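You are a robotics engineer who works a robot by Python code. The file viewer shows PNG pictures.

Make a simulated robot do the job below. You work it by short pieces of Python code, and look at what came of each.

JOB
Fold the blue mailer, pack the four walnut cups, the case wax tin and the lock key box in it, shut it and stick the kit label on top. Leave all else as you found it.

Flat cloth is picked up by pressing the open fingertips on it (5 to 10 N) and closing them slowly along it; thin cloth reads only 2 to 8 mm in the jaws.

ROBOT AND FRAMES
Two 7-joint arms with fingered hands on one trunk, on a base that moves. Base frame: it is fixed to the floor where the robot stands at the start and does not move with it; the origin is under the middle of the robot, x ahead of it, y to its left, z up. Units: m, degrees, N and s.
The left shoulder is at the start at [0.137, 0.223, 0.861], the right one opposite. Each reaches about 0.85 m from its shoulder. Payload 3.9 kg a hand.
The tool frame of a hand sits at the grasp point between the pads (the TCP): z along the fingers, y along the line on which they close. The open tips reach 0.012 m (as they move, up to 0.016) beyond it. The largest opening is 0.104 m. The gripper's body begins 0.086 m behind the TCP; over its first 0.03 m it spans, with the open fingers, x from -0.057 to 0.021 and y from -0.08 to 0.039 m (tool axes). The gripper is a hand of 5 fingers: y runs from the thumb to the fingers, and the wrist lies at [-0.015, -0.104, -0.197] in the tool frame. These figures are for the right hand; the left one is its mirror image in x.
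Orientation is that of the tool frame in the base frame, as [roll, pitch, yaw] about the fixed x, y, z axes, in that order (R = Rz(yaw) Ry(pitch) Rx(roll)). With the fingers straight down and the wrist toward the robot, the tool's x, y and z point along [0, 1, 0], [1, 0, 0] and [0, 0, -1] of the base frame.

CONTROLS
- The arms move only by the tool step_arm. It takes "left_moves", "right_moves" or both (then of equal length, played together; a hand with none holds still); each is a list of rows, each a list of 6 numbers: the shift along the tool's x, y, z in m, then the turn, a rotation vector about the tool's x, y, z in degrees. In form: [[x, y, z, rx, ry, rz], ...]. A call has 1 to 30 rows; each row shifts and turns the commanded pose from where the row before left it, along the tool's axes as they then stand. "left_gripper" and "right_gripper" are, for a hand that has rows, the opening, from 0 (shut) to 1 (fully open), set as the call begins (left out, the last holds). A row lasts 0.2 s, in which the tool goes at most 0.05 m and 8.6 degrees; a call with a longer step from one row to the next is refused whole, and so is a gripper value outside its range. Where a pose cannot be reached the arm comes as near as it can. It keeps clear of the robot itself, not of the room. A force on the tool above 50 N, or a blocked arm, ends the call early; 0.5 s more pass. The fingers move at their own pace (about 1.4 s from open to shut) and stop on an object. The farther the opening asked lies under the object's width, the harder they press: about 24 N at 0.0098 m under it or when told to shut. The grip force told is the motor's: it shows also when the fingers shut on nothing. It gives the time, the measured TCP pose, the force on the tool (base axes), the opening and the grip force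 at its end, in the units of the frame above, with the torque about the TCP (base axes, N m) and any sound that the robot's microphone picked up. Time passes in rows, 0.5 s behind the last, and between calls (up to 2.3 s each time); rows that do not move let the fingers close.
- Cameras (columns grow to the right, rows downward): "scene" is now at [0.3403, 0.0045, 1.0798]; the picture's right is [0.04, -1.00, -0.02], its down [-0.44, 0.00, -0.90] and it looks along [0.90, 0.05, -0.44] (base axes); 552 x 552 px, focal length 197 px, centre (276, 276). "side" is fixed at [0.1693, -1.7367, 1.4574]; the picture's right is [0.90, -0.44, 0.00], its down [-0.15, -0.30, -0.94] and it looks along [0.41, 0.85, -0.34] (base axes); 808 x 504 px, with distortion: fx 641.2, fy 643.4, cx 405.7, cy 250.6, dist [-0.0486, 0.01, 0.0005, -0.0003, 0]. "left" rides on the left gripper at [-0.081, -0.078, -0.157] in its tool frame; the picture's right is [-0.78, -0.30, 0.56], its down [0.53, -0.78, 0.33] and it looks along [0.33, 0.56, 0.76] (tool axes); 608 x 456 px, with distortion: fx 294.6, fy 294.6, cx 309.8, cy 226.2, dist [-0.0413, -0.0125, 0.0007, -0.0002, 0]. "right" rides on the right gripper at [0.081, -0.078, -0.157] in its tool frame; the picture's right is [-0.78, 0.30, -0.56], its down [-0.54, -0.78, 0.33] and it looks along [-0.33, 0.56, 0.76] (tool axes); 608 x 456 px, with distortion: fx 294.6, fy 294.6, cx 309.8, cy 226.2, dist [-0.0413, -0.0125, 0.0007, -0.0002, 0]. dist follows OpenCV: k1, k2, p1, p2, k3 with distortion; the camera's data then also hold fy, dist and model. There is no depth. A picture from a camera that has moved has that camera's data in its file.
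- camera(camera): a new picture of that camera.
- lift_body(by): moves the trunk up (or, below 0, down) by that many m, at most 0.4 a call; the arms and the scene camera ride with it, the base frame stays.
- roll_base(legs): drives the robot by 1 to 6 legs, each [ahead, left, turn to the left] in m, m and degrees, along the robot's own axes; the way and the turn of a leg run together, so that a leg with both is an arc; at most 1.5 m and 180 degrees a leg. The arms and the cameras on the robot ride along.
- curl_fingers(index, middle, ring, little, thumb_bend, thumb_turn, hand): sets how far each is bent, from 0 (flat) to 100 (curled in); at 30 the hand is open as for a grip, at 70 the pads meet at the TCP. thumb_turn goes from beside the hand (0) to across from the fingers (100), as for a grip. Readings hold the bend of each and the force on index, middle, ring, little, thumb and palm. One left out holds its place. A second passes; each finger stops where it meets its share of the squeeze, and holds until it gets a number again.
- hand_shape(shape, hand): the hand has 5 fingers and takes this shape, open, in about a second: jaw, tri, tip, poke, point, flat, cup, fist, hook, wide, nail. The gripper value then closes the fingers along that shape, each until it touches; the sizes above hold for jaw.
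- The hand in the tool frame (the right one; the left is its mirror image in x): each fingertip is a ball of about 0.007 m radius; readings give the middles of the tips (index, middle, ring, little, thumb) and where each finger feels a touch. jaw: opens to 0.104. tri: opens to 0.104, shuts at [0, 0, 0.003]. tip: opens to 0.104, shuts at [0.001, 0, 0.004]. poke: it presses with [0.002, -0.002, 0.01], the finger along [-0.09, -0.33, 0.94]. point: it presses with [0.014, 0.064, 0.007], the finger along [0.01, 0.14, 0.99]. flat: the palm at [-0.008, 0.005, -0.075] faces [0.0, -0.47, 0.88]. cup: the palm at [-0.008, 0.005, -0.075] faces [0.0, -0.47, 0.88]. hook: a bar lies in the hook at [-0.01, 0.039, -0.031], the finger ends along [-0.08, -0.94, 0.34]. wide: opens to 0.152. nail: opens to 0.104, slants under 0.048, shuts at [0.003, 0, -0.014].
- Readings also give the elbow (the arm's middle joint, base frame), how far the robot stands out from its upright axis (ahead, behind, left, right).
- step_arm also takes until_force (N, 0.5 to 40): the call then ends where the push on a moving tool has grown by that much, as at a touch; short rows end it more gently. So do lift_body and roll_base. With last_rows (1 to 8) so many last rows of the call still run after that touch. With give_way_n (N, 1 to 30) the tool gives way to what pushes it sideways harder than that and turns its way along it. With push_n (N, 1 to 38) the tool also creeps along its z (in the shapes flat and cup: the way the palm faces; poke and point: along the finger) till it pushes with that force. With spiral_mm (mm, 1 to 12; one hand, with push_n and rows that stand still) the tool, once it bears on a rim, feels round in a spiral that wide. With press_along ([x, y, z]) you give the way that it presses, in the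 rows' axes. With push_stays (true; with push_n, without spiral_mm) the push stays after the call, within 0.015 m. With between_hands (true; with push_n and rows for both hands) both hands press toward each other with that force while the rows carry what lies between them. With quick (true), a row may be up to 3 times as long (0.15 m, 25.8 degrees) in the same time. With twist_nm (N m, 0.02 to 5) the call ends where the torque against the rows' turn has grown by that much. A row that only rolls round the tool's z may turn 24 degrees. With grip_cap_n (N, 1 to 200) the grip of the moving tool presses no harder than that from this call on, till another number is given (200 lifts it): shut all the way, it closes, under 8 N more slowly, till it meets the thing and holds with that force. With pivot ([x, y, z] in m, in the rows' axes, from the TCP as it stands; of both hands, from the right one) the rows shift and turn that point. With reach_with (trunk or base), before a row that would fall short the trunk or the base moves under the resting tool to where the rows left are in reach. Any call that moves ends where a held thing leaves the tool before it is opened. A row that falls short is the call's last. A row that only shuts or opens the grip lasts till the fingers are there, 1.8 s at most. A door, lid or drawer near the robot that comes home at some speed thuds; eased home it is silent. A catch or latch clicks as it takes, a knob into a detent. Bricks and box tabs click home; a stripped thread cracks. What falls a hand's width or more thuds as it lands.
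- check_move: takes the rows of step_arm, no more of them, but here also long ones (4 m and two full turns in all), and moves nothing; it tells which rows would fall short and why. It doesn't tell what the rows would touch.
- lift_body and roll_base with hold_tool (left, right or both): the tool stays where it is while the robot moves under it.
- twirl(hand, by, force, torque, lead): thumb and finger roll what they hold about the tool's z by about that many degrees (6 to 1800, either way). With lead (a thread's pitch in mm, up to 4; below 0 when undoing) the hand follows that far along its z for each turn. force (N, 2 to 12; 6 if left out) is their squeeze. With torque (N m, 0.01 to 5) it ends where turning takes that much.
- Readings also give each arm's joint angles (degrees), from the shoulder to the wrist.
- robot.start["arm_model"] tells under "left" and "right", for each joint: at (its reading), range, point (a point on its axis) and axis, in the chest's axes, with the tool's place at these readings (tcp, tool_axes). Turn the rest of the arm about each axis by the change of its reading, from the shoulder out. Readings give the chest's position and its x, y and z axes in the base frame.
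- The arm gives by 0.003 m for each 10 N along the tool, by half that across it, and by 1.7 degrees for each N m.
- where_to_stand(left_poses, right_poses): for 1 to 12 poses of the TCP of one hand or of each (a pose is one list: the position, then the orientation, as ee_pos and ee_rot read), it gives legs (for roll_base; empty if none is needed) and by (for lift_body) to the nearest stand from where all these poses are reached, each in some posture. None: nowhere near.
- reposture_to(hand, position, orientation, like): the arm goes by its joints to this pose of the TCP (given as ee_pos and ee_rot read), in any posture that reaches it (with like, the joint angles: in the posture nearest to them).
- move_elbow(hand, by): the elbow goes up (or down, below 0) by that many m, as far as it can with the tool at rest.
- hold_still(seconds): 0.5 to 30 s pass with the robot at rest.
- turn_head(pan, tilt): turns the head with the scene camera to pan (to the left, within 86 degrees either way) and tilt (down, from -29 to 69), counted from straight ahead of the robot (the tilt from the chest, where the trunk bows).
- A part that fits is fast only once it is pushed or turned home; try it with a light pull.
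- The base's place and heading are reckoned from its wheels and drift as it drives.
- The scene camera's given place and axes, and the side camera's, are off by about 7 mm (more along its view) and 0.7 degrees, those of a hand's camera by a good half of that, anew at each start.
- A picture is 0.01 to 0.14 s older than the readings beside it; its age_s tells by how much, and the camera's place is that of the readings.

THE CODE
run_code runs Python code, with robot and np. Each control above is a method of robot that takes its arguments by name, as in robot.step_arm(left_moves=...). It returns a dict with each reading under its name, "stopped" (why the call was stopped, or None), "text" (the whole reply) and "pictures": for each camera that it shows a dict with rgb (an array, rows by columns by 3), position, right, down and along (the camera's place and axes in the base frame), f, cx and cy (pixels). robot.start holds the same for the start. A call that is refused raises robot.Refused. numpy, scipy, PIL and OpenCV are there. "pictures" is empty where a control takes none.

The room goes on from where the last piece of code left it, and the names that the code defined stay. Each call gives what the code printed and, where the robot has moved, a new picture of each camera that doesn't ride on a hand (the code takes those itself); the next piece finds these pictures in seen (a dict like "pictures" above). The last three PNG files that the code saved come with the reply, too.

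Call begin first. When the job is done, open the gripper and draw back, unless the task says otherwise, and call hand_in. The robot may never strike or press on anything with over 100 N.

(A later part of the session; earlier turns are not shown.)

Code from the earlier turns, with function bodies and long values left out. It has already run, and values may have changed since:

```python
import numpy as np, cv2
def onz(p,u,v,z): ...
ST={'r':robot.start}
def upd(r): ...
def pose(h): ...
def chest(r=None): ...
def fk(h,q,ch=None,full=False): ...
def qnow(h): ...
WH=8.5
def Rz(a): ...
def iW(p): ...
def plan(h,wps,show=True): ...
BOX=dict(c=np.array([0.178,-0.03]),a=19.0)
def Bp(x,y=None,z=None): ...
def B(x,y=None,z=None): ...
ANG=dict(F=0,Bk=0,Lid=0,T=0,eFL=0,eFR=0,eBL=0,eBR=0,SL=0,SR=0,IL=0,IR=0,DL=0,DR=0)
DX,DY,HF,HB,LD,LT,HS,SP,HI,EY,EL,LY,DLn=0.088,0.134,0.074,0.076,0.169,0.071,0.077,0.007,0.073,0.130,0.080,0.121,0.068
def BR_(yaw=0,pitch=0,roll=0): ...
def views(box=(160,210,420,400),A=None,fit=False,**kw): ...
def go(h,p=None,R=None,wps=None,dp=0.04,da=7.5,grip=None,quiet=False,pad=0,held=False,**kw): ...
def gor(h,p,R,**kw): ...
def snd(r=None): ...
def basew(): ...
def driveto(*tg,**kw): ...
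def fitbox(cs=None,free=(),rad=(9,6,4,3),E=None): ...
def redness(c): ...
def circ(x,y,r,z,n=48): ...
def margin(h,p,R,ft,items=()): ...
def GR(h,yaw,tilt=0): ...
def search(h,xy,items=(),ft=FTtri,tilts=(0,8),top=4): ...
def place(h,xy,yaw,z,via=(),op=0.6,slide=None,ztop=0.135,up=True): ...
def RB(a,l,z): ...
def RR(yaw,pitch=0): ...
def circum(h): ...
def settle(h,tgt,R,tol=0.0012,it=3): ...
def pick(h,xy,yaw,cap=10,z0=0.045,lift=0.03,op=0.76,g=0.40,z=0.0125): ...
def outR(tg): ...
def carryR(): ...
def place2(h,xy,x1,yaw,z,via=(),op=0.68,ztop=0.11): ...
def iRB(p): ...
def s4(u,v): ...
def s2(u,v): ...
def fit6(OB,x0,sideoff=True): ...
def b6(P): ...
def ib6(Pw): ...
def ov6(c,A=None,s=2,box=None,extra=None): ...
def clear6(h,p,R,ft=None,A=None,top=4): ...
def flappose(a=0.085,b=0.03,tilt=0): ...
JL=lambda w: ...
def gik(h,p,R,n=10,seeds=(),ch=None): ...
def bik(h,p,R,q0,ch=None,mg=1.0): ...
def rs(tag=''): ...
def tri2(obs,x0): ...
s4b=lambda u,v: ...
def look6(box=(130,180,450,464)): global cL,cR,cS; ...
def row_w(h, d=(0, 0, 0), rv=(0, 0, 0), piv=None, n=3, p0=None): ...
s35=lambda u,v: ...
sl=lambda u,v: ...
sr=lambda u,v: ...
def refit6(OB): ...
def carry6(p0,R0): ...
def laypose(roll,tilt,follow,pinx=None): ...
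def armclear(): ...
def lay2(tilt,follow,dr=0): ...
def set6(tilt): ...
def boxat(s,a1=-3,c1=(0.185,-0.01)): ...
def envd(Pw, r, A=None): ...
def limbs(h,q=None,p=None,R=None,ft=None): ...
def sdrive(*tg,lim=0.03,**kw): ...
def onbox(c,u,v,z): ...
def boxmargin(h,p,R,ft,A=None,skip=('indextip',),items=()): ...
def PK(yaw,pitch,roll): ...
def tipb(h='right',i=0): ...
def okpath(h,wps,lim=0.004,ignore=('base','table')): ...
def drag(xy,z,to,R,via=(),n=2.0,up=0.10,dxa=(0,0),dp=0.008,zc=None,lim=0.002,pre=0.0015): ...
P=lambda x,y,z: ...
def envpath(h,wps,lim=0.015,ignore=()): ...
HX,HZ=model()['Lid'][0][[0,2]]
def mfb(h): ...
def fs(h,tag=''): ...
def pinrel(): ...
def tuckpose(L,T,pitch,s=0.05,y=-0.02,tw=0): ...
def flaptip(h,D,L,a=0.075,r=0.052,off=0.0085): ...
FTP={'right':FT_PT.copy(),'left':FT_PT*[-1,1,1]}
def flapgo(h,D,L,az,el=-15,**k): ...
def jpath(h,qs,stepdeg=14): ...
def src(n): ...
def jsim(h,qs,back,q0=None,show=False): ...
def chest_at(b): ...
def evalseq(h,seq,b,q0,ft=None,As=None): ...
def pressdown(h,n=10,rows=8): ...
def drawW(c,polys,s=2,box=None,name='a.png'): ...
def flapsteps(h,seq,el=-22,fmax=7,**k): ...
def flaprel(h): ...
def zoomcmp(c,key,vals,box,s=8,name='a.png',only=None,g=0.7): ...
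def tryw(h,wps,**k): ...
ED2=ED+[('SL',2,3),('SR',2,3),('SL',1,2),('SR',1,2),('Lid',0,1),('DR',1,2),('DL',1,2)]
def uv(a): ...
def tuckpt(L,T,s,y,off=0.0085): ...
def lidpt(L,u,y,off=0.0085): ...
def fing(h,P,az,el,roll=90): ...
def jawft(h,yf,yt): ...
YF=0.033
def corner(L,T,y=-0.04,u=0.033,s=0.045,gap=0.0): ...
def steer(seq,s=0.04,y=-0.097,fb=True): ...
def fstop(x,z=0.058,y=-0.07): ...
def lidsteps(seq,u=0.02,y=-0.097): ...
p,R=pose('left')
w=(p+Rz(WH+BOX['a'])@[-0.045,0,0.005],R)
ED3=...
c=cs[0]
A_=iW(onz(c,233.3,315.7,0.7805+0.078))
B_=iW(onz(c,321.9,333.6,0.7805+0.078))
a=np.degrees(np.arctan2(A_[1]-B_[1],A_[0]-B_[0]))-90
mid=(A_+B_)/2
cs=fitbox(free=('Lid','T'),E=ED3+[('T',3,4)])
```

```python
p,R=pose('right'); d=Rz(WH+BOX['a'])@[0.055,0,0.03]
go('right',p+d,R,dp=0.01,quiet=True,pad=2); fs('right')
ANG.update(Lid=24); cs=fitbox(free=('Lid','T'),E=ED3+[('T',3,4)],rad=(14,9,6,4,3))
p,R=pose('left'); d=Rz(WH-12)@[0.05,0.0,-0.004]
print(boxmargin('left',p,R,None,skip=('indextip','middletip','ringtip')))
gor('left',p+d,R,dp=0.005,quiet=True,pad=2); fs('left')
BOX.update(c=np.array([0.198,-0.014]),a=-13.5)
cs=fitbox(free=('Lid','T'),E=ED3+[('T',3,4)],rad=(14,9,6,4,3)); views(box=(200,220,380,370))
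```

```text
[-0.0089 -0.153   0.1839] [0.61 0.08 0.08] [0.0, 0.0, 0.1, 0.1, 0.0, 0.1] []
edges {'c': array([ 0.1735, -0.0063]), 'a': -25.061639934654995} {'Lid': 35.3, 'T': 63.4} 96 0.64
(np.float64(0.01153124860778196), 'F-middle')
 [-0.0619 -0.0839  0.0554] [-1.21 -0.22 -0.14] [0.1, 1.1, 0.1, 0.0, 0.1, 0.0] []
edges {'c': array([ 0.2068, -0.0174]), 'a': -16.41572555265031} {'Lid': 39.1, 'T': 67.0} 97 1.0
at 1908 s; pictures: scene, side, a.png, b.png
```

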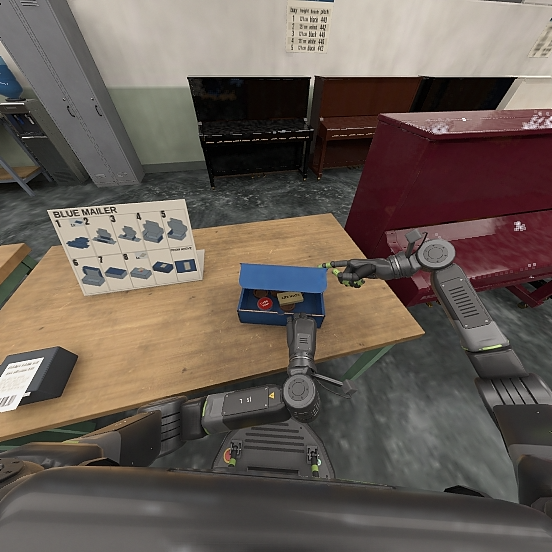

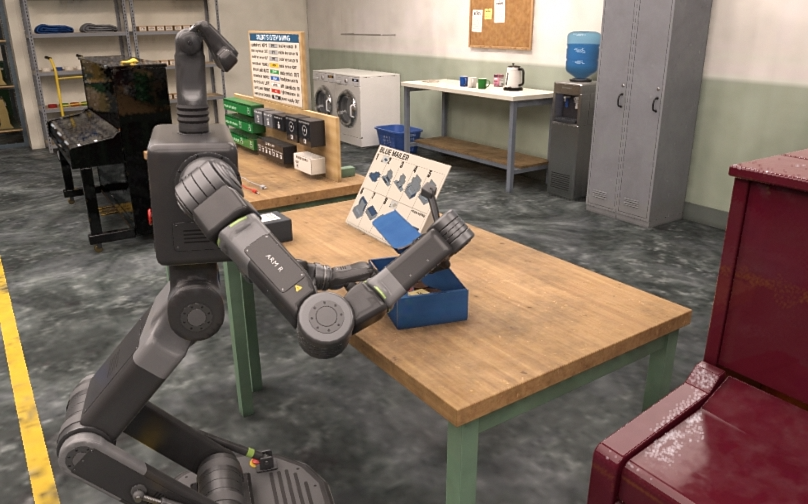

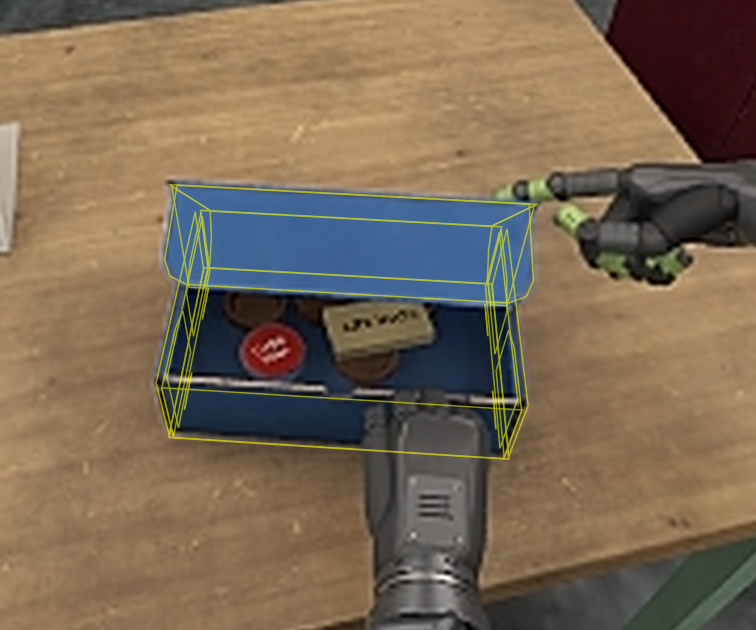

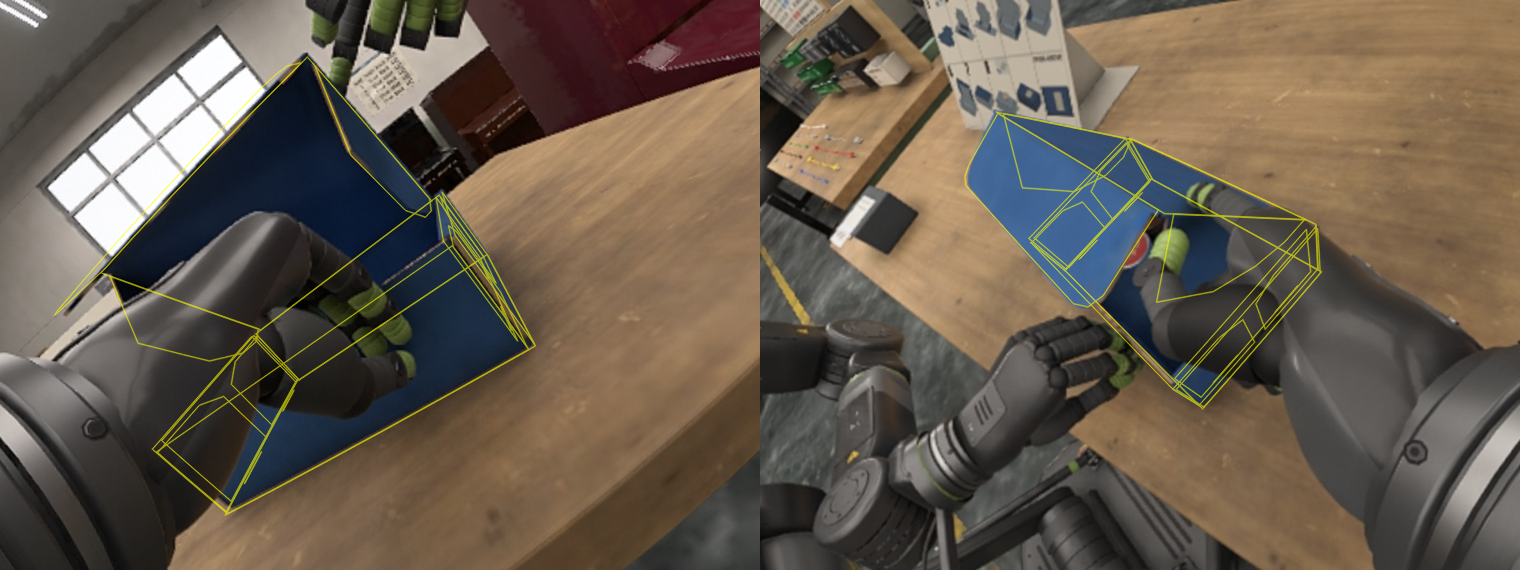

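```python
fs('right'); print(tipb('right'),[tipb('left',i).round(4) for i in range(3)])
FC=np.array(ST['r']['left_fingertips'])
def fstop2(x,z,y,pitch,yaw=-2): R=BR_(yaw,pitch); return B(x,y,z)-R@np.array([0,0.008,0.004]),R
for z,pitch in ((0.045,45),(0.04,50),(0.04,56),(0.032,50)):
    w=fstop2(-0.0965,z,-0.07,pitch)
    print(z,pitch,[ (L,round(float(m[0]),3),m[1]) for L in (145,150,154,158) for m in [boxmargin('left',*w,FC,dict(Lid=L-89,T=66),skip=('indextip','middletip','ringtip','littletip'))]])
    evalseq('left',[w],basew(),qnow('left'),FC)
for y,az,el,roll in ((-0.06,80,-40,90),(-0.06,85,-45,90),(-0.075,80,-38,80)):
    print(y,az,el,roll,[ (L,round(float(m[0]),3),m[1]) for L in (126,140,152) for m in [boxmargin('right',*fing('right',lidpt(L,0.025,y),az,el,roll),FTP['right'],dict(Lid=L-89,T=66),skip=('indextip','index'))]])
```

```text
[-0.0711 -0.1487  0.184 ] [ 0.36  0.05 -0.17] [0.7, 0.0, 0.1, 0.1, 0.0, 0.0] []
[ 0.0172 -0.1063  0.1861] [array([-0.1005, -0.0788,  0.0577]), array([-0.0984, -0.0621,  0.0574]), array([-0.101 , -0.0463,  0.0608])]
0.045 45 [(145, 0.006, 'F-middle'), (150, 0.003, 'T-middle'), (154, -0.004, 'T-middle'), (158, -0.007, 'T-middle')]
[ 22.   8. -79. 105. -59. -82.  79.] e 0.000 wr 0.42 card 0.396 disp 0.231 table 0.026 box -0.002 F-middletip
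0.04 50 [(145, 0.007, 'F-middle'), (150, 0.007, 'F-middle'), (154, 0.003, 'T-middle'), (158, -0.006, 'T-middle')]
[ 21.   9. -81. 101. -66. -80.  84.] e 0.000 wr 0.43 card 0.396 disp 0.230 table 0.020 box -0.002 F-middletip
0.04 56 [(145, 0.009, 'F-thumbtip'), (150, 0.009, 'F-thumbtip'), (154, 0.009, 'F-thumbtip'), (158, 0.0, 'T-middle')]
[ 22.   9. -84.  97. -72. -82.  90.] e 0.000 wr 0.45 card 0.396 disp 0.228 table 0.018 box -0.002 F-middletip
0.032 50 [(145, 0.007, 'F-middle'), (150, 0.007, 'F-middle'), (154, 0.007, 'T-middle'), (158, -0.001, 'T-middle')]
[ 23.   9. -83. 100. -65. -82.  86.] e 0.000 wr 0.44 card 0.395 disp 0.228 table 0.012 box -0.002 F-middletip
-0.06 80 -40 90 [(126, -0.0, 'T-ring'), (140, 0.009, 'T-ring'), (152, 0.014, 'Lid-ring')]
-0.06 85 -45 90 [(126, 0.005, 'T-ring'), (140, 0.013, 'T-ring'), (152, 0.016, 'Lid-ring')]
-0.075 80 -38 80 [(126, 0.003, 'T-middle'), (140, 0.009, 'T-middle'), (152, 0.013, 'Lid-middle')]
at 1908 s; pictures: none, as the robot has not moved
```

```python
p,R=pose('right'); go('right',p+Rz(WH+BOX['a'])@[0.018,0,0.015],R,dp=0.01,quiet=True,pad=1); fs('right')
w0=fstop2(-0.11,0.043,-0.07,51); w1=fstop2(-0.0985,0.042,-0.07,51)
envpath('left',[w0,w1],lim=0.015,ignore=('box',))
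gor('left',*w0,dp=0.01,da=4,quiet=True,pad=1); gor('left',*w1,dp=0.005,quiet=True,pad=3); fs('left'); print([tipb('left',i).round(4) for i in range(5)],iW(ST['r']['left_elbow']).round(3))
cs=fitbox(free=('Lid','T'),E=ED3+[('T',3,4)],rad=(9,6,4,3))
go('right',*fing('right',lidpt(124,0.025,-0.088,off=0.014),84,-35,65),dp=0.01,quiet=True)
lidsteps([(132,82,-35,68),(140,80,-35,70),(146,80,-35,72),(151,78,-35,75)],u=0.025,y=-0.088)
ANG.update(Lid=60)
cs=fitbox(free=('Lid','T'),E=ED3+[('T',3,4)],rad=(9,6,4,3)); views(box=(200,220,380,370))
```

```text
[-0.053  -0.1495  0.1975] [-0.3  -0.05 -0.3 ] [0.1, 0.0, 0.1, 0.0, 0.1, 0.0] []
clearance [('table', 0.022), ('disp', 0.23), ('card', 0.397)] [ 20.   9. -80. 101. -68. -79.  84.]
 [-0.1072 -0.0699  0.0389] [ 0.25 -0.17 -0.01] [0.1, 0.0, 0.0, 0.0, 0.1, 0.0] []
[array([-0.0994, -0.0762,  0.0428]), array([-0.0986, -0.0594,  0.0434]), array([-0.1006, -0.0437,  0.0455]), array([-0.1079, -0.027 ,  0.0559]), array([-0.1103, -0.0699,  0.0309])] [-0.084  0.329  0.073]
edges {'c': array([ 0.2086, -0.0167]), 'a': -16.290107032508583} {'Lid': 35.5, 'T': 69.9} 110 0.95
132 tip [ 0.0056 -0.0847  0.1949] F [ 0.47 -0.11  0.1 ] idx [0.6, 0.1, 0.1, 0.0, 0.0, 0.0] left [-0.17 -0.03  0.08] [0.0, 0.0, 0.0, 0.0, 0.0, 0.0] []
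140 tip [-0.0098 -0.0885  0.1775] F [ 0.75 -0.06  0.86] idx [0.8, 0.0, 0.1, 0.0, 0.0, 0.0] left [-0.79 -0.21 -0.28] [0.0, 0.7, 0.0, 0.0, 0.0, 0.1] []
146 tip [-0.0272 -0.0842  0.1702] F [0.74 0.15 1.09] idx [0.8, 0.0, 0.1, 0.0, 0.0, 0.0] left [-0.76 -0.33  0.22] [0.0, 0.1, 0.1, 0.0, 0.1, 0.0] []
151 tip [-0.0404 -0.0891  0.1506] F [0.65 0.18 1.15] idx [1.2, 0.0, 0.0, 0.1, 0.0, 0.1] left [-0.75  0.06 -0.01] [0.0, 1.0, 0.0, 0.1, 0.1, 0.0] []
edges {'c': array([ 0.2072, -0.0163]), 'a': -16.93574285934441} {'Lid': 63.7, 'T': 66.0} 132 1.05
at 1921 s; pictures: scene, side, a.png, b.png
```

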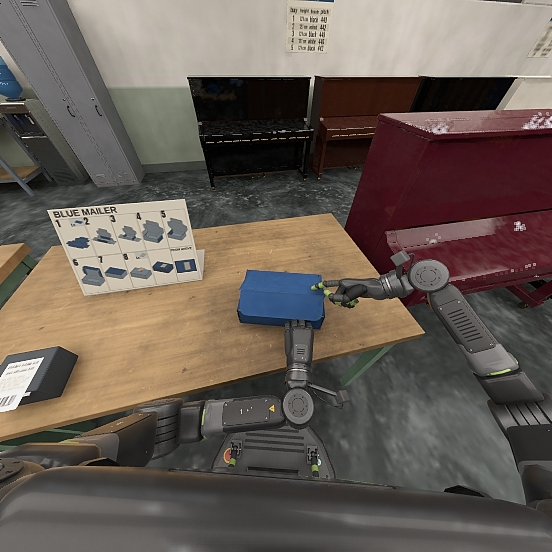

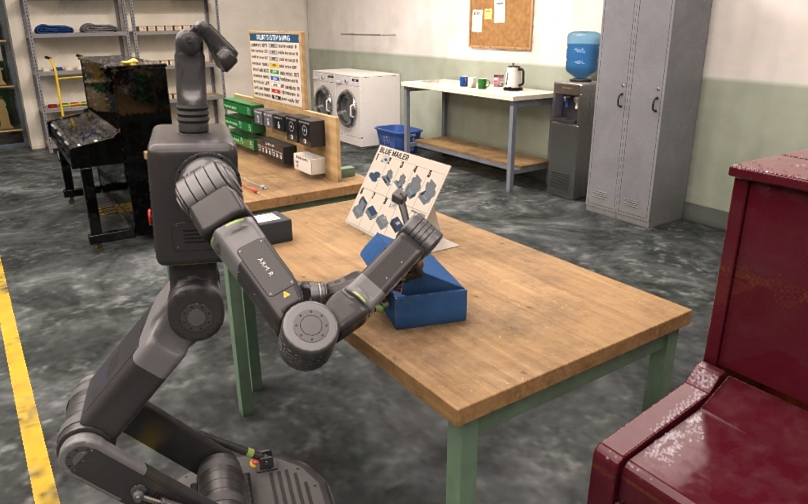

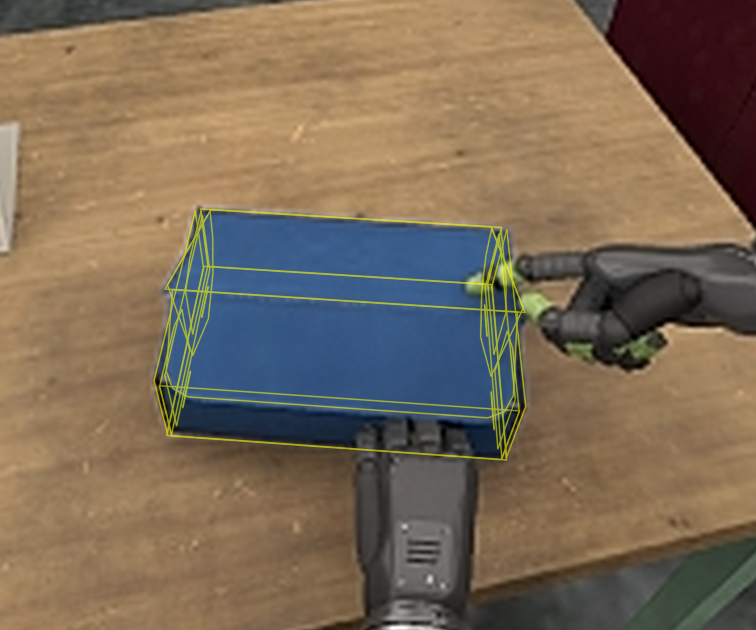

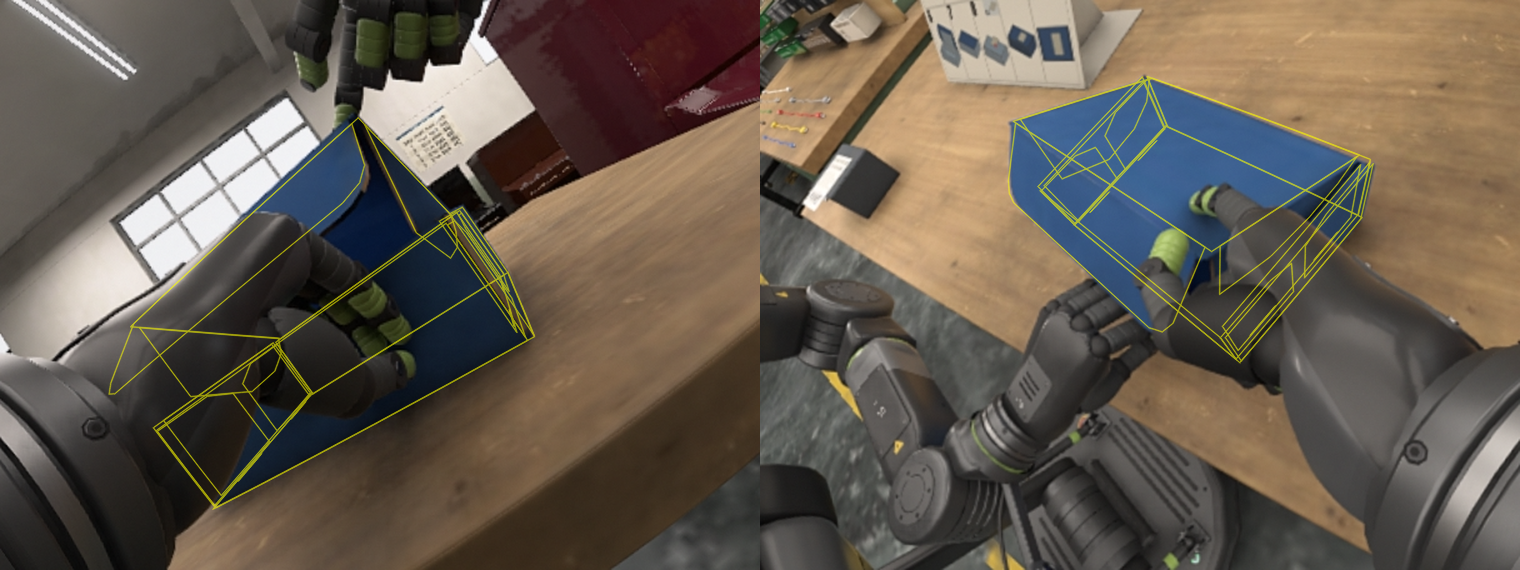

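```python
go('right',wps=[fing('right',lidpt(140,0.025,-0.088),80,-35,72),fing('right',lidpt(124,0.03,-0.095),80,-35,70)],dp=0.008,quiet=True,pad=3); fs('right')
ANG.update(Lid=48)
cs=fitbox(free=('Lid','T'),E=ED3+[('T',3,4)],rad=(14,9,6,4,3)); views(box=(200,220,380,370))
```

```text
[-0.0702 -0.1444  0.1909] [ 0.07 -0.07 -0.27] [0.1, 0.1, 0.1, 0.0, 0.0, 0.1] []
edges {'c': array([ 0.2057, -0.0158]), 'a': -16.69792255838515} {'Lid': 44.5, 'T': 69.8} 128 0.96
at 1924 s; pictures: scene, side, a.png, b.png
```

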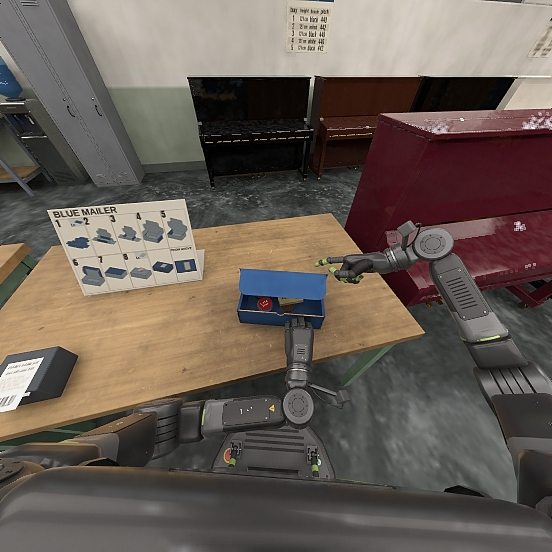

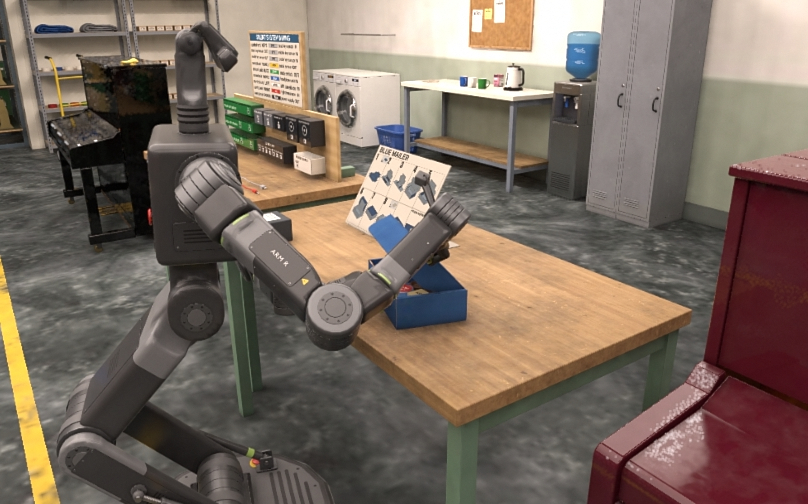

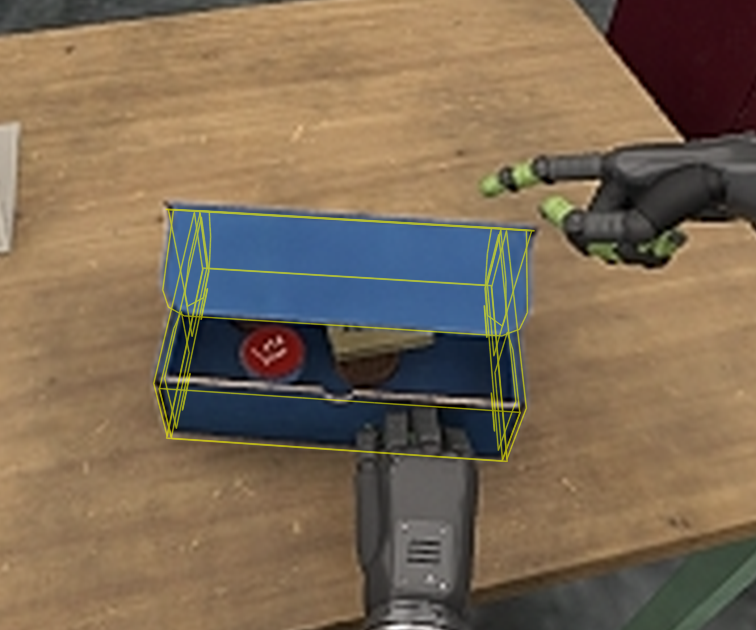

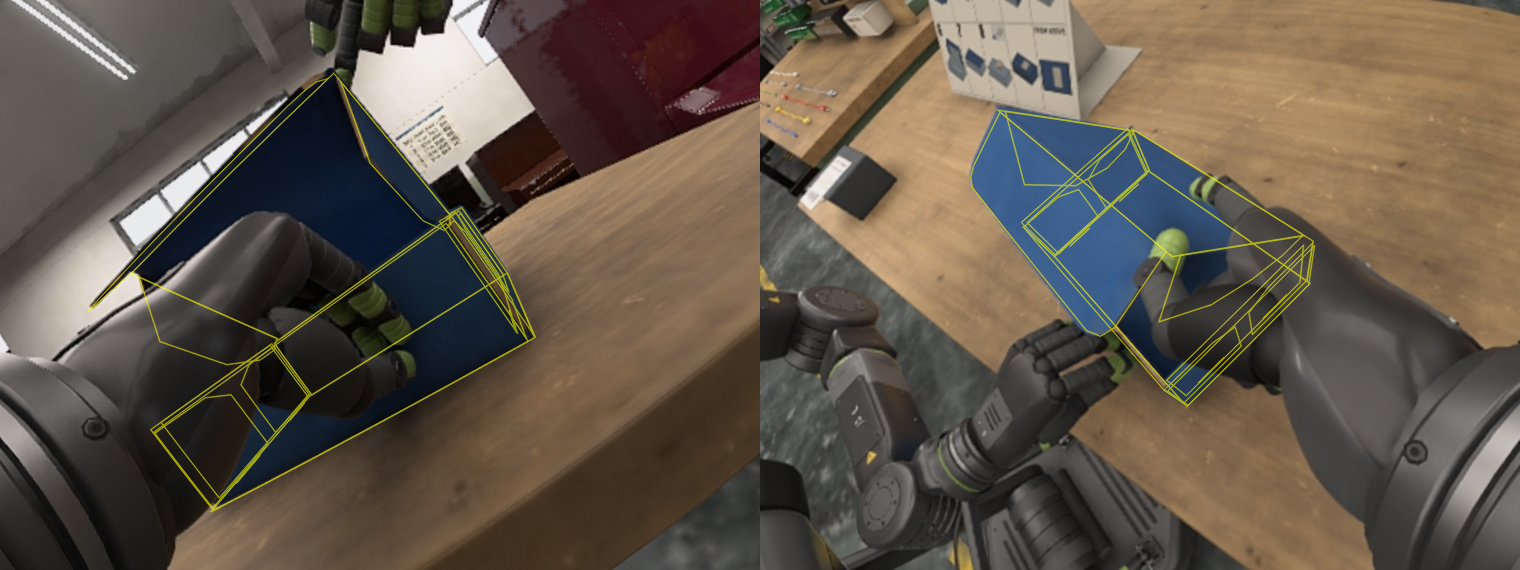

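```python
def ev2(h,seq,q0,ch,fts,As,skip=('indextip','middletip','ringtip','thumbtip')):
    q=np.array(q0,float)
    for (p,R),ft,A in zip(seq,fts,As):
        q,e=bik(h,p,R,q,ch,mg=3); _,_,pts,_=fk(h,q,ch,True); bm=boxmargin(h,p,R,ft,A,skip=skip); b2=boxmargin(h,p,R,ft,A,skip=())
        print('  ',q.round(),'e %.3f'%e,'wr %.2f'%np.linalg.norm(pts[5]-pts[1]),'elbow',iW(pts[3]).round(2),'%.3f %s'%bm,'| %.3f %s'%b2)
YC=-0.06; UF=0.028
def lidgrip(L,pitch,off=0.0085,u=UF,y=YC): R=BR_(0,pitch); return B(*lidpt(L,u,y,off))-R@np.array([0,YF,0.004]),R
fo=jawft('left',YF,0.06)
seq=[lidgrip(133.5,10,0.03),lidgrip(133.5,8),lidgrip(140,10),lidgrip(146,13)]; fts=[fo]*4; As=[dict(Lid=L-89,T=69) for L in (133.5,133.5,140,146)]
for L,T,s in ((146,69,0.055),(146,80,0.052),(146,92,0.05),(146,105,0.05),(158,105,0.05)):
    p,R,yt,pitch=corner(L,T,y=YC,u=UF,s=s); seq.append((p,R)); fts.append(jawft('left',YF,yt)); As.append(dict(Lid=L-89,T=T)); print((L,T),round(yt,4),round(pitch,1))
seq+= [lidgrip(170,35),lidgrip(180,35)]; fts+=[fo]*2; As+=[dict(Lid=81,T=95),dict(Lid=91,T=88)]
c0,C0=chest()
for dz,dx in ((0,0),(0.06,0.03)):
    ch=(c0+[0,0,dz]+Rz(WH+basew()[2])@[dx,0,0],C0); print(dz,dx)
    ev2('left',seq,[44,1,-57,115,-5,-111,55],ch,fts,As)
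    ev2('right',[fing('right',(0.097,-0.106,0.05),87,-38,60)],[50,24,-30,50,88,-90,-25],ch,[FTP['right']],[dict(Lid=45,T=69)],skip=('indextip',))
```

```text
(146, 69) 0.0465 11.6
(146, 80) 0.0408 18.1
(146, 92) 0.0353 25.4
(146, 105) 0.0304 34.5
(158, 105) 0.0304 46.5
0 0
   [  53.   -4.  -51.  105.    0. -110.   51.] e 0.000 wr 0.42 elbow [0.05 0.22 0.18] 0.013 T-thumb | -0.004 T-thumbtip
   [  51.   -4.  -52.  107.    1. -111.   53.] e 0.000 wr 0.41 elbow [0.04 0.23 0.18] 0.008 T-thumb | -0.008 T-thumbtip
   [  49.   -2.  -55.  109.   -2. -111.   54.] e 0.000 wr 0.40 elbow [0.04 0.23 0.17] 0.011 Lid-littletip | -0.001 T-thumbtip
   [  46.   -1.  -58.  112.   -6. -109.   56.] e 0.000 wr 0.39 elbow [0.03 0.24 0.15] 0.011 Lid-littletip | -0.001 Lid-middletip
   [  45.   -2.  -56.  112.   -6. -110.   53.] e 0.000 wr 0.39 elbow [0.02 0.24 0.15] 0.012 Lid-littletip | -0.001 Lid-middletip
   [  44.    0.  -61.  114.  -12. -106.   57.] e 0.000 wr 0.38 elbow [0.02 0.25 0.14] 0.010 Lid-littletip | -0.001 Lid-middletip
   [  44.    3.  -67.  115.  -18. -102.   61.] e 0.000 wr 0.37 elbow [0.02 0.27 0.14] 0.009 Lid-littletip | -0.001 Lid-middletip
   [ 44.   6. -74. 115. -27. -98.  67.] e 0.000 wr 0.37 elbow [0.03 0.29 0.14] 0.006 Lid-littletip | -0.001 Lid-middletip
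   [ 40.   9. -84. 111. -45. -94.  77.] e 0.000 wr 0.39 elbow [0.01 0.31 0.12] 0.006 Lid-littletip | -0.001 Lid-middletip
   [ 38.   8. -80. 113. -34. -96.  73.] e 0.000 wr 0.38 elbow [0.   0.3  0.12] 0.012 Lid-littletip | -0.001 Lid-middletip
   [ 36.   9. -81. 111. -36. -94.  76.] e 0.000 wr 0.39 elbow [-0.    0.31  0.11] 0.014 Lid-littletip | -0.001 Lid-middletip
   [ 53.  24. -31.  49.  85. -90. -23.] e 0.000 wr 0.59 elbow [-0.11 -0.28  0.2 ] 0.003 SR-thumbtip | -0.001 Bk-indextip
0.06 0.03
   [  46.    0.  -59.  109.   -2. -107.   58.] e 0.000 wr 0.40 elbow [0.06 0.24 0.21] 0.013 T-thumb | -0.004 T-thumbtip
   [  44.    0.  -60.  110.   -2. -108.   58.] e 0.000 wr 0.39 elbow [0.05 0.25 0.21] 0.008 T-thumb | -0.008 T-thumbtip
   [  42.    2.  -63.  112.   -6. -107.   60.] e 0.000 wr 0.39 elbow [0.04 0.25 0.2 ] 0.011 Lid-littletip | -0.001 T-thumbtip
   [  40.    3.  -66.  114.  -10. -105.   63.] e 0.000 wr 0.38 elbow [0.04 0.27 0.19] 0.011 Lid-littletip | -0.001 Lid-middletip
   [  41.    3.  -65.  113.   -8. -106.   62.] e 0.000 wr 0.38 elbow [0.04 0.26 0.19] 0.012 Lid-littletip | -0.001 Lid-middletip
   [  40.    5.  -70.  115.  -15. -103.   66.] e 0.000 wr 0.37 elbow [0.04 0.27 0.19] 0.010 Lid-littletip | -0.001 Lid-middletip
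   [  40.    7.  -76.  115.  -23. -100.   70.] e 0.000 wr 0.37 elbow [0.04 0.29 0.18] 0.009 Lid-littletip | -0.001 Lid-middletip
   [ 39.   9. -82. 113. -33. -97.  75.] e 0.000 wr 0.38 elbow [0.04 0.3  0.18] 0.006 Lid-littletip | -0.001 Lid-middletip
   [ 36.  10. -91. 106. -50. -94.  86.] e 0.000 wr 0.41 elbow [0.02 0.31 0.17] 0.006 Lid-littletip | -0.001 Lid-middletip
   [ 34.  10. -87. 109. -40. -95.  82.] e 0.000 wr 0.40 elbow [0.01 0.31 0.17] 0.012 Lid-littletip | -0.001 Lid-middletip
   [ 33.  10. -89. 106. -41. -93.  86.] e 0.000 wr 0.41 elbow [0.01 0.31 0.16] 0.014 Lid-littletip | -0.001 Lid-middletip
   [ 45.  25. -31.  51.  85. -85. -27.] e 0.000 wr 0.59 elbow [-0.11 -0.29  0.23] 0.003 SR-thumbtip | -0.001 Bk-indextip
at 1924 s; pictures: none, as the robot has not moved
```

```python
wr=[fing('right',(0.075,-0.115,0.19),84,-37,65),fing('right',(0.112,-0.112,0.12),87,-38,60),fing('right',(0.112,-0.107,0.052),87,-38,60)]
envpath('right',wr,lim=0.006)
go('right',wps=wr,dp=0.015,da=5,quiet=True,pad=2); fs('right'); print(tipb('right'),qnow('right'))
p,R=pose('left'); wl=[(p+Rz(WH+BOX['a'])@[-0.035,0,0.015],R),(B(-0.15,-0.06,0.14),BR_(0,35)),(B(-0.125,-0.06,0.215),BR_(0,25))]
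plan('left',wl); envpath('left',wl[:1],lim=-0.01)
gor('left',*wl[0],dp=0.015,quiet=True); envpath('left',wl[1:],lim=0.015)
for w in wl[1:]: gor('left',*w,dp=0.02,da=5,quiet=True,pad=1)
print(qnow('left'))
upd(robot.curl_fingers(index=50,middle=50,ring=50,little=50,thumb_bend=20,thumb_turn=100,hand='left')); upd(robot.hold_still(seconds=1.0)); print(ST['r']['left_fingertips'],ST['r']['left_bend'])
cs=fitbox(free=('Lid','T'),E=ED3+[('T',3,4)],rad=(6,4,3)); views(box=(200,220,380,370))
```

```text
clearance [('box', 0.006), ('table', 0.04), ('piano', 0.182)] [ 57.  23. -36.  42.  88. -89. -27.]
 [ 0.0374 -0.1741  0.0416] [-0.11 -0.08 -0.4 ] [0.1, 0.0, 0.0, 0.0, 0.1, 0.0] []
[ 0.1093 -0.1057  0.0524] [ 56.7  23.1 -34.8  43.7  87.3 -89.1 -25.7]
 q [ 18.   9. -83. 107. -71. -84.  81.] err 0.000 elbow [-0.096  0.335  0.067] wrist [-0.152  0.039  0.096]
 q [ 18.   0. -72. 126. -53. -96.  51.] err 0.000 elbow [-0.104  0.287  0.068] wrist [-0.141  0.041  0.242]
 q [  27.  -14.  -58.  127.  -41. -110.   33.] err 0.000 elbow [-0.081  0.2    0.1  ] wrist [-0.097  0.028  0.35 ]
clearance [('box', 0.017), ('table', 0.03), ('disp', 0.229)] [ 18.   9. -83. 107. -71. -84.  81.]
clearance [('box', 0.028), ('table', 0.046), ('disp', 0.237)] [  27.  -14.  -58.  127.  -41. -109.   33.]
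[  34.2  -10.   -62.   127.6  -34.6 -115.5   40.8]
[[-0.0054, 0.0334, 0.004], [0.0106, 0.0324, 0.0041], [0.0276, 0.0329, -0.0004], [0.042, 0.0352, -0.0119], [-0.0002, -0.0664, -0.0017]] [50.0, 50.0, 50.0, 50.0, 17.0, 98.0]
edges {'c': array([ 0.2086, -0.0182]), 'a': -18.143778670315392} {'Lid': 44.8, 'T': 80.4} 102 0.91
at 1935 s; pictures: scene, side, a.png, b.png
```

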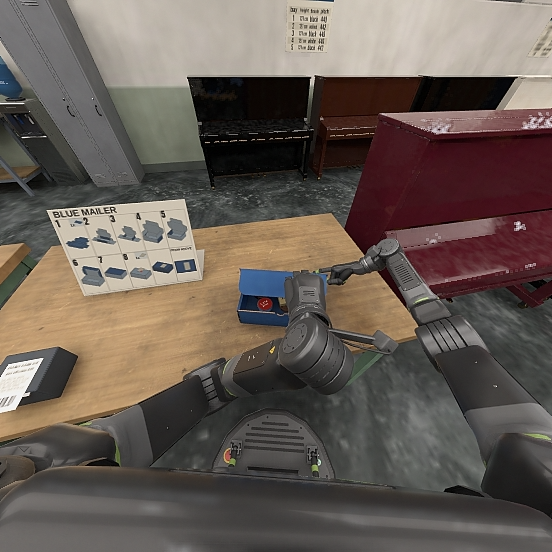

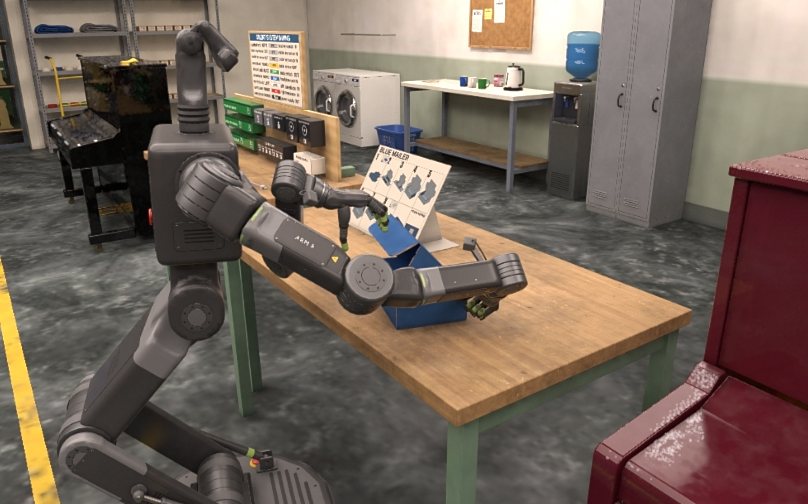

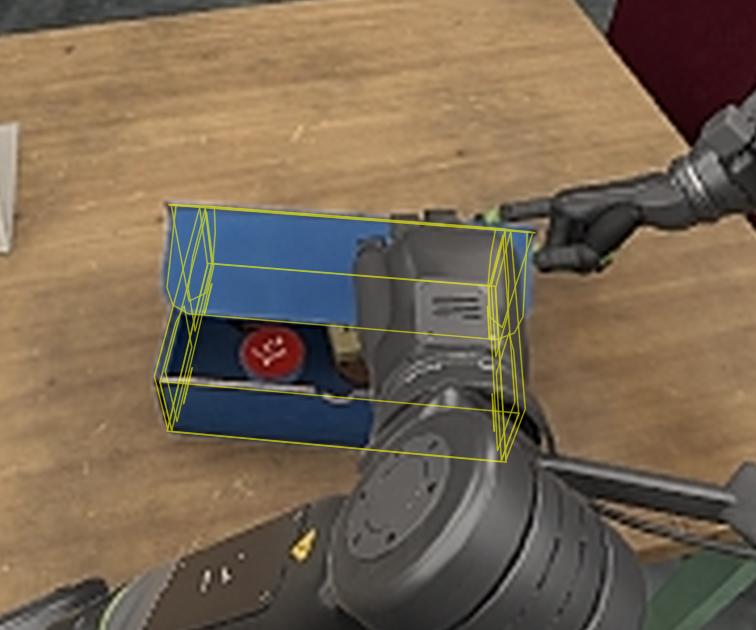

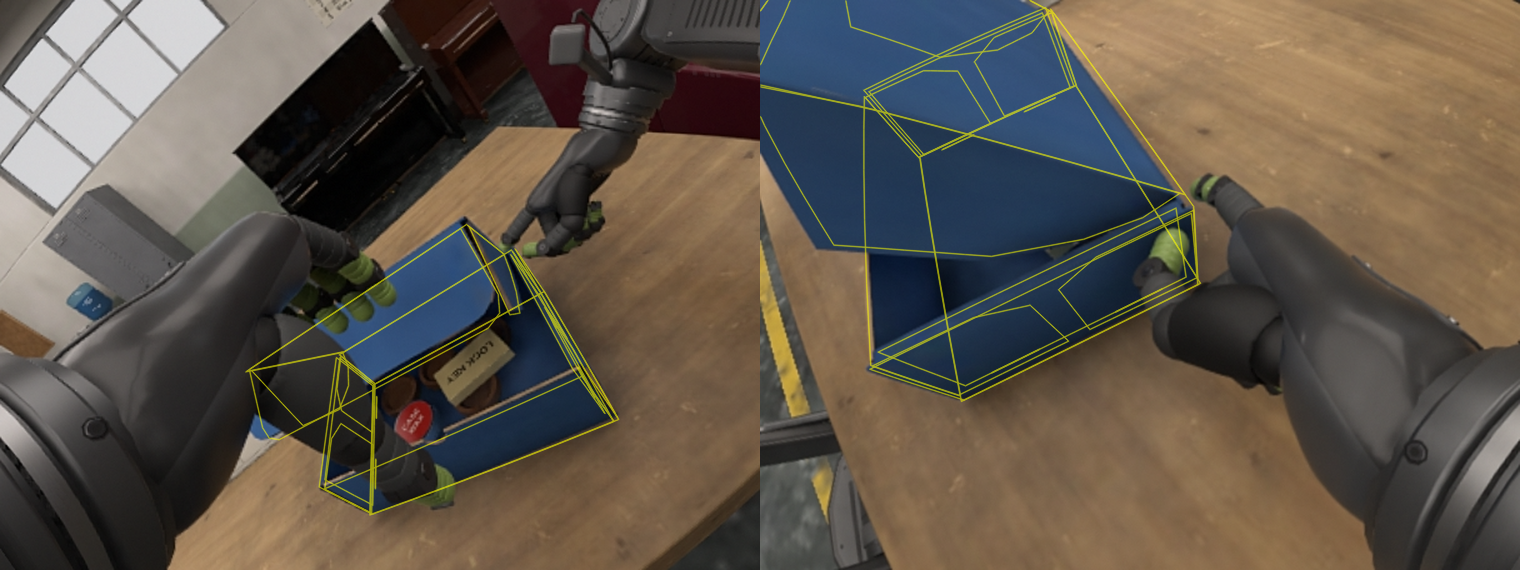

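```python
BOX.update(c=np.array([0.2068,-0.0168]),a=-16.9); ANG.update(Lid=44.5,T=69)
w=fing('right',(0.0975,-0.107,0.052),87,-38,60); go('right',*w,dp=0.004,quiet=True,pad=3); settle('right',*w); fs('right'); print(tipb('right'))
wl=[(B(-0.07,-0.06,0.222),BR_(0,14)),lidgrip(133.5,9,0.022,u=0.024)]
envpath('left',wl,lim=0.003)
gor('left',*wl[0],dp=0.015,da=4,quiet=True); gor('left',*wl[1],dp=0.01,da=4,quiet=True,pad=2)
def lrep(tag=''):
    r=ST['r']; print(tag,'mid',tipb('left',1).round(4),'thumb',tipb('left',4).round(4),'F',mfb('left'),r['left_finger forces'],'| R',mfb('right'),r['right_finger forces'],[x for x in snd() if 'stops so far' not in x])
lrep()
for L,pitch in ((135,9),(140,10),(145,12)):
    gor('left',*lidgrip(L,pitch,u=0.026),dp=0.005,da=3,quiet=True,pad=4); lrep(L)
print(qnow('left'),lidpt(145,0.026,YC))
ANG.update(Lid=56); views(box=(200,220,380,370))
```

```text
[ 0.0231 -0.1738  0.0401] [-0.04  0.31  0.53] [0.1, 0.1, 0.0, 0.0, 0.1, 0.0] []
[ 0.0958 -0.1056  0.0493]
clearance [('box', 0.006), ('table', 0.063), ('disp', 0.355)] [  37.  -20.  -36.  106.  -23. -107.   27.]
 mid [ 0.0061 -0.0484  0.1964] thumb [-0.0924 -0.059   0.1861] F [ 0.15  0.12 -0.43] [0.0, 0.0, 0.1, 0.0, 0.1, 0.0] | R [-0.12  0.31  0.2 ] [0.1, 0.0, 0.1, 0.1, 0.0, 0.0] []
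135 mid [-0.0064 -0.0499  0.1873] thumb [-0.1048 -0.0613  0.1777] F [ 0.25 -0.02  0.02] [0.0, 0.1, 0.0, 0.0, 0.1, 0.0] | R [-0.11 -0.19  0.07] [0.1, 0.0, 0.0, 0.1, 0.0, 0.0] []
140 mid [-0.0141 -0.0481  0.1751] thumb [-0.1128 -0.0605  0.1639] F [0.38 0.09 0.25] [0.2, 0.3, 0.0, 0.0, 0.0, 0.0] | R [ 0.12 -0.23 -0.16] [0.0, 0.2, 0.0, 0.1, 0.0, 0.0] []
145 mid [-0.0233 -0.0525  0.1664] thumb [-0.1218 -0.0601  0.1508] F [ 0.37 -0.3   0.65] [0.5, 0.1, 0.0, 0.1, 0.0, 0.1] | R [ 0.01  0.07 -0.1 ] [0.0, 0.0, 0.0, 0.1, 0.0, 0.0] []
[  49.4    0.6  -60.5  112.9   -1.4 -110.5   59.3] [-0.0229 -0.06    0.1665]
at 1947 s; pictures: scene, side, a.png, b.png
```

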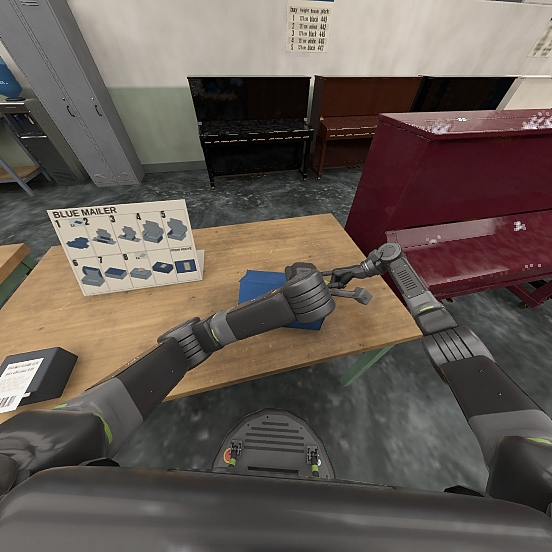

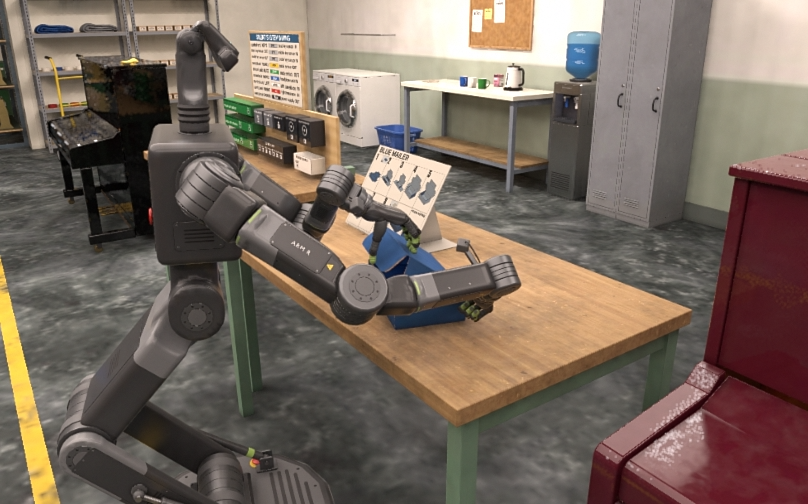

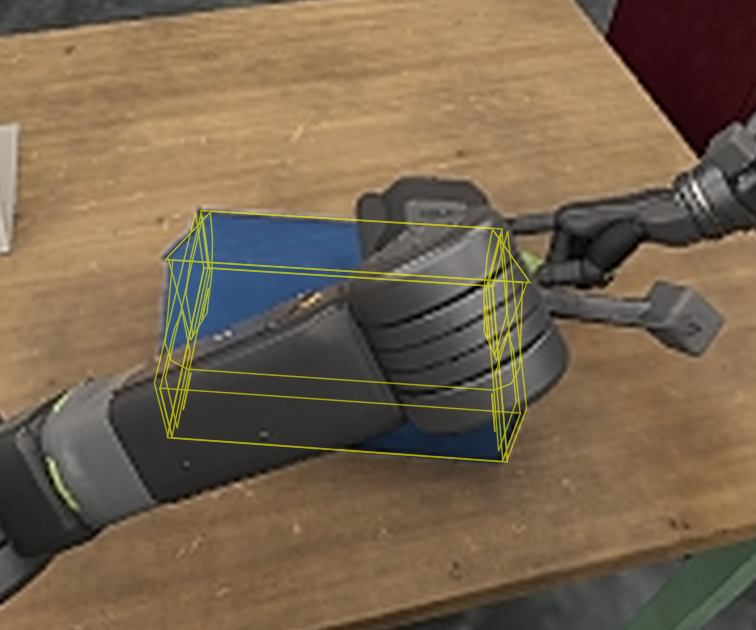

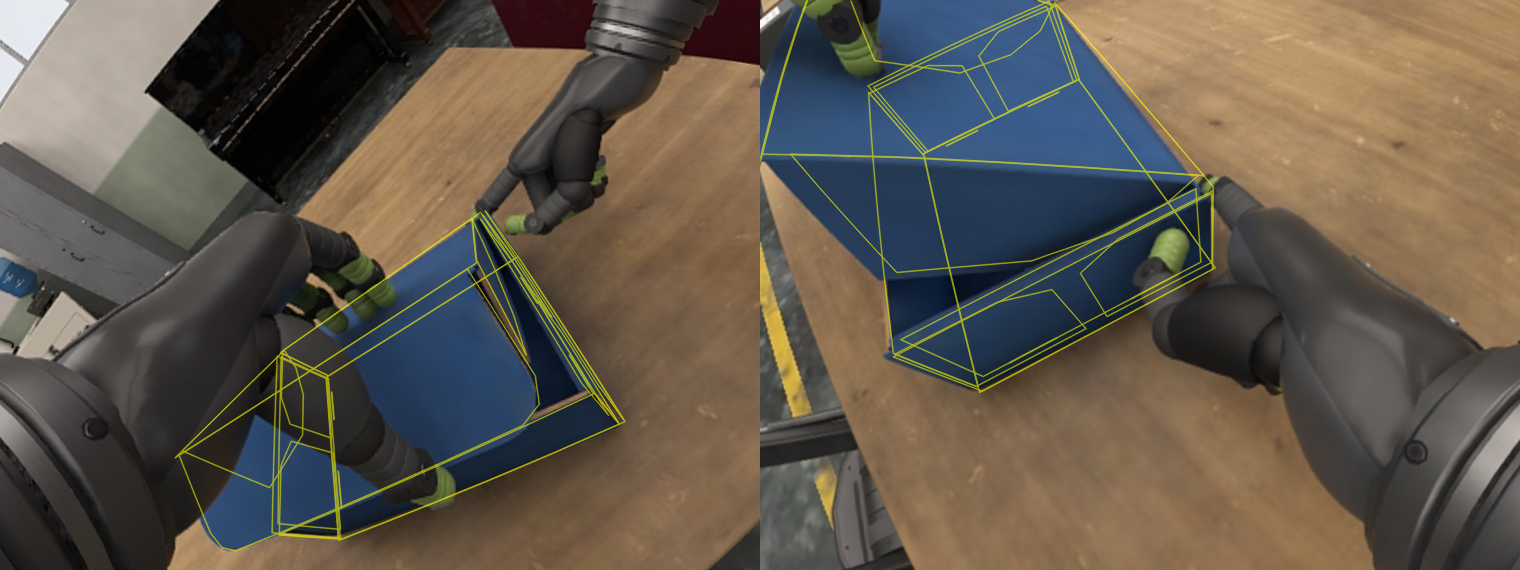

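```python
def estLT(L=None):
    f=tipb('left',1); d=f-np.array([HX,f[1],HZ]); rho=np.linalg.norm(d)
    Lf=np.degrees(np.arctan2(d[2],d[0])+np.arcsin(0.0085/rho)); L=Lf if L is None else L
    t=tipb('left',4); e=t-(np.array([HX,t[1],HZ])+LD*uv(L)); r=np.linalg.norm(e)
    T=(np.degrees(np.arctan2(e[2],e[0])+np.arcsin(0.009/r))-L)%360; tip=np.array([HX,0,HZ])+LD*uv(L)+LT*uv(L+T)
    return 'L %.1f u %.3f T %.1f s %.3f tuck tip x %.4f z %.4f'%(L,LD-rho,T,np.sqrt(r*r-0.009**2),tip[0],tip[2])
def thumb(b,wait=0.5):
    upd(robot.curl_fingers(thumb_bend=float(b),hand='left'))
    if wait: upd(robot.hold_still(seconds=wait))
UF=0.027
thumb(33); lrep('b33'); print(estLT(),ST['r']['left_fingertips'][4])
for T,s in ((72,0.055),(81,0.053),(90,0.051)):
    p,R,yt,pitch=corner(145,T,y=YC,u=UF,s=s); b=50-(yt-0.033)/0.00128
    gor('left',p,R,dp=0.005,da=3,quiet=True,pad=1); thumb(b); lrep('T%d b%.1f pitch %.0f'%(T,b,pitch)); print('   ',estLT(),ST['r']['left_fingertips'][4],round(yt,4))
ANG.update(T=90); views(box=(200,220,380,370))
```

```text
b33 mid [-0.0233 -0.0507  0.1658] thumb [-0.1102 -0.06    0.1481] F [0.68 0.12 0.66] [0.2, 0.8, 0.0, 0.0, 0.0, 0.0] | R [ 0.25  0.   -0.26] [0.2, 0.0, 0.1, 0.1, 0.1, 0.1] []
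L 145.3 u 0.026 T 65.5 s 0.065 tuck tip x -0.1106 z 0.1374 [-0.0001, -0.0556, 0.0034]
T72 b40.6 pitch 13 mid [-0.0232 -0.0491  0.1651] thumb [-0.0945 -0.061   0.1494] F [-1.2   0.1   0.78] [0.1, 0.1, 0.0, 0.0, 1.5, 0.1] | R [0.25 0.3  0.09] [0.1, 0.0, 0.0, 0.1, 0.0, 0.0] []
    L 145.5 u 0.026 T 72.9 s 0.050 tuck tip x -0.1056 z 0.1291 [-0.0012, -0.0397, 0.004] 0.0451
T81 b43.9 pitch 19 mid [-0.0249 -0.0487  0.1657] thumb [-0.0983 -0.0539  0.1415] F [-0.56 -0.17  1.29] [0.0, 0.1, 0.0, 0.0, 0.8, 0.0] | R [ 0.44 -0.42 -0.13] [0.9, 0.1, 0.0, 0.0, 0.0, 0.0] []
    L 145.7 u 0.025 T 76.4 s 0.057 tuck tip x -0.1030 z 0.1251 [0.0062, -0.0462, 0.0024] 0.0408
T90 b47.4 pitch 24 mid [-0.0218 -0.0478  0.1662] thumb [-0.089  -0.0612  0.1362] F [-0.71  0.11  0.95] [0.6, 1.1, 0.1, 0.0, 2.1, 0.0] | R [ 1.4  -0.39  0.36] [1.0, 0.0, 0.0, 0.1, 0.0, 0.1] []
    L 144.8 u 0.027 T 88.3 s 0.055 tuck tip x -0.0914 z 0.1180 [-0.0022, -0.0408, 0.0038] 0.0363
at 1958 s; pictures: scene, side, a.png, b.png
```

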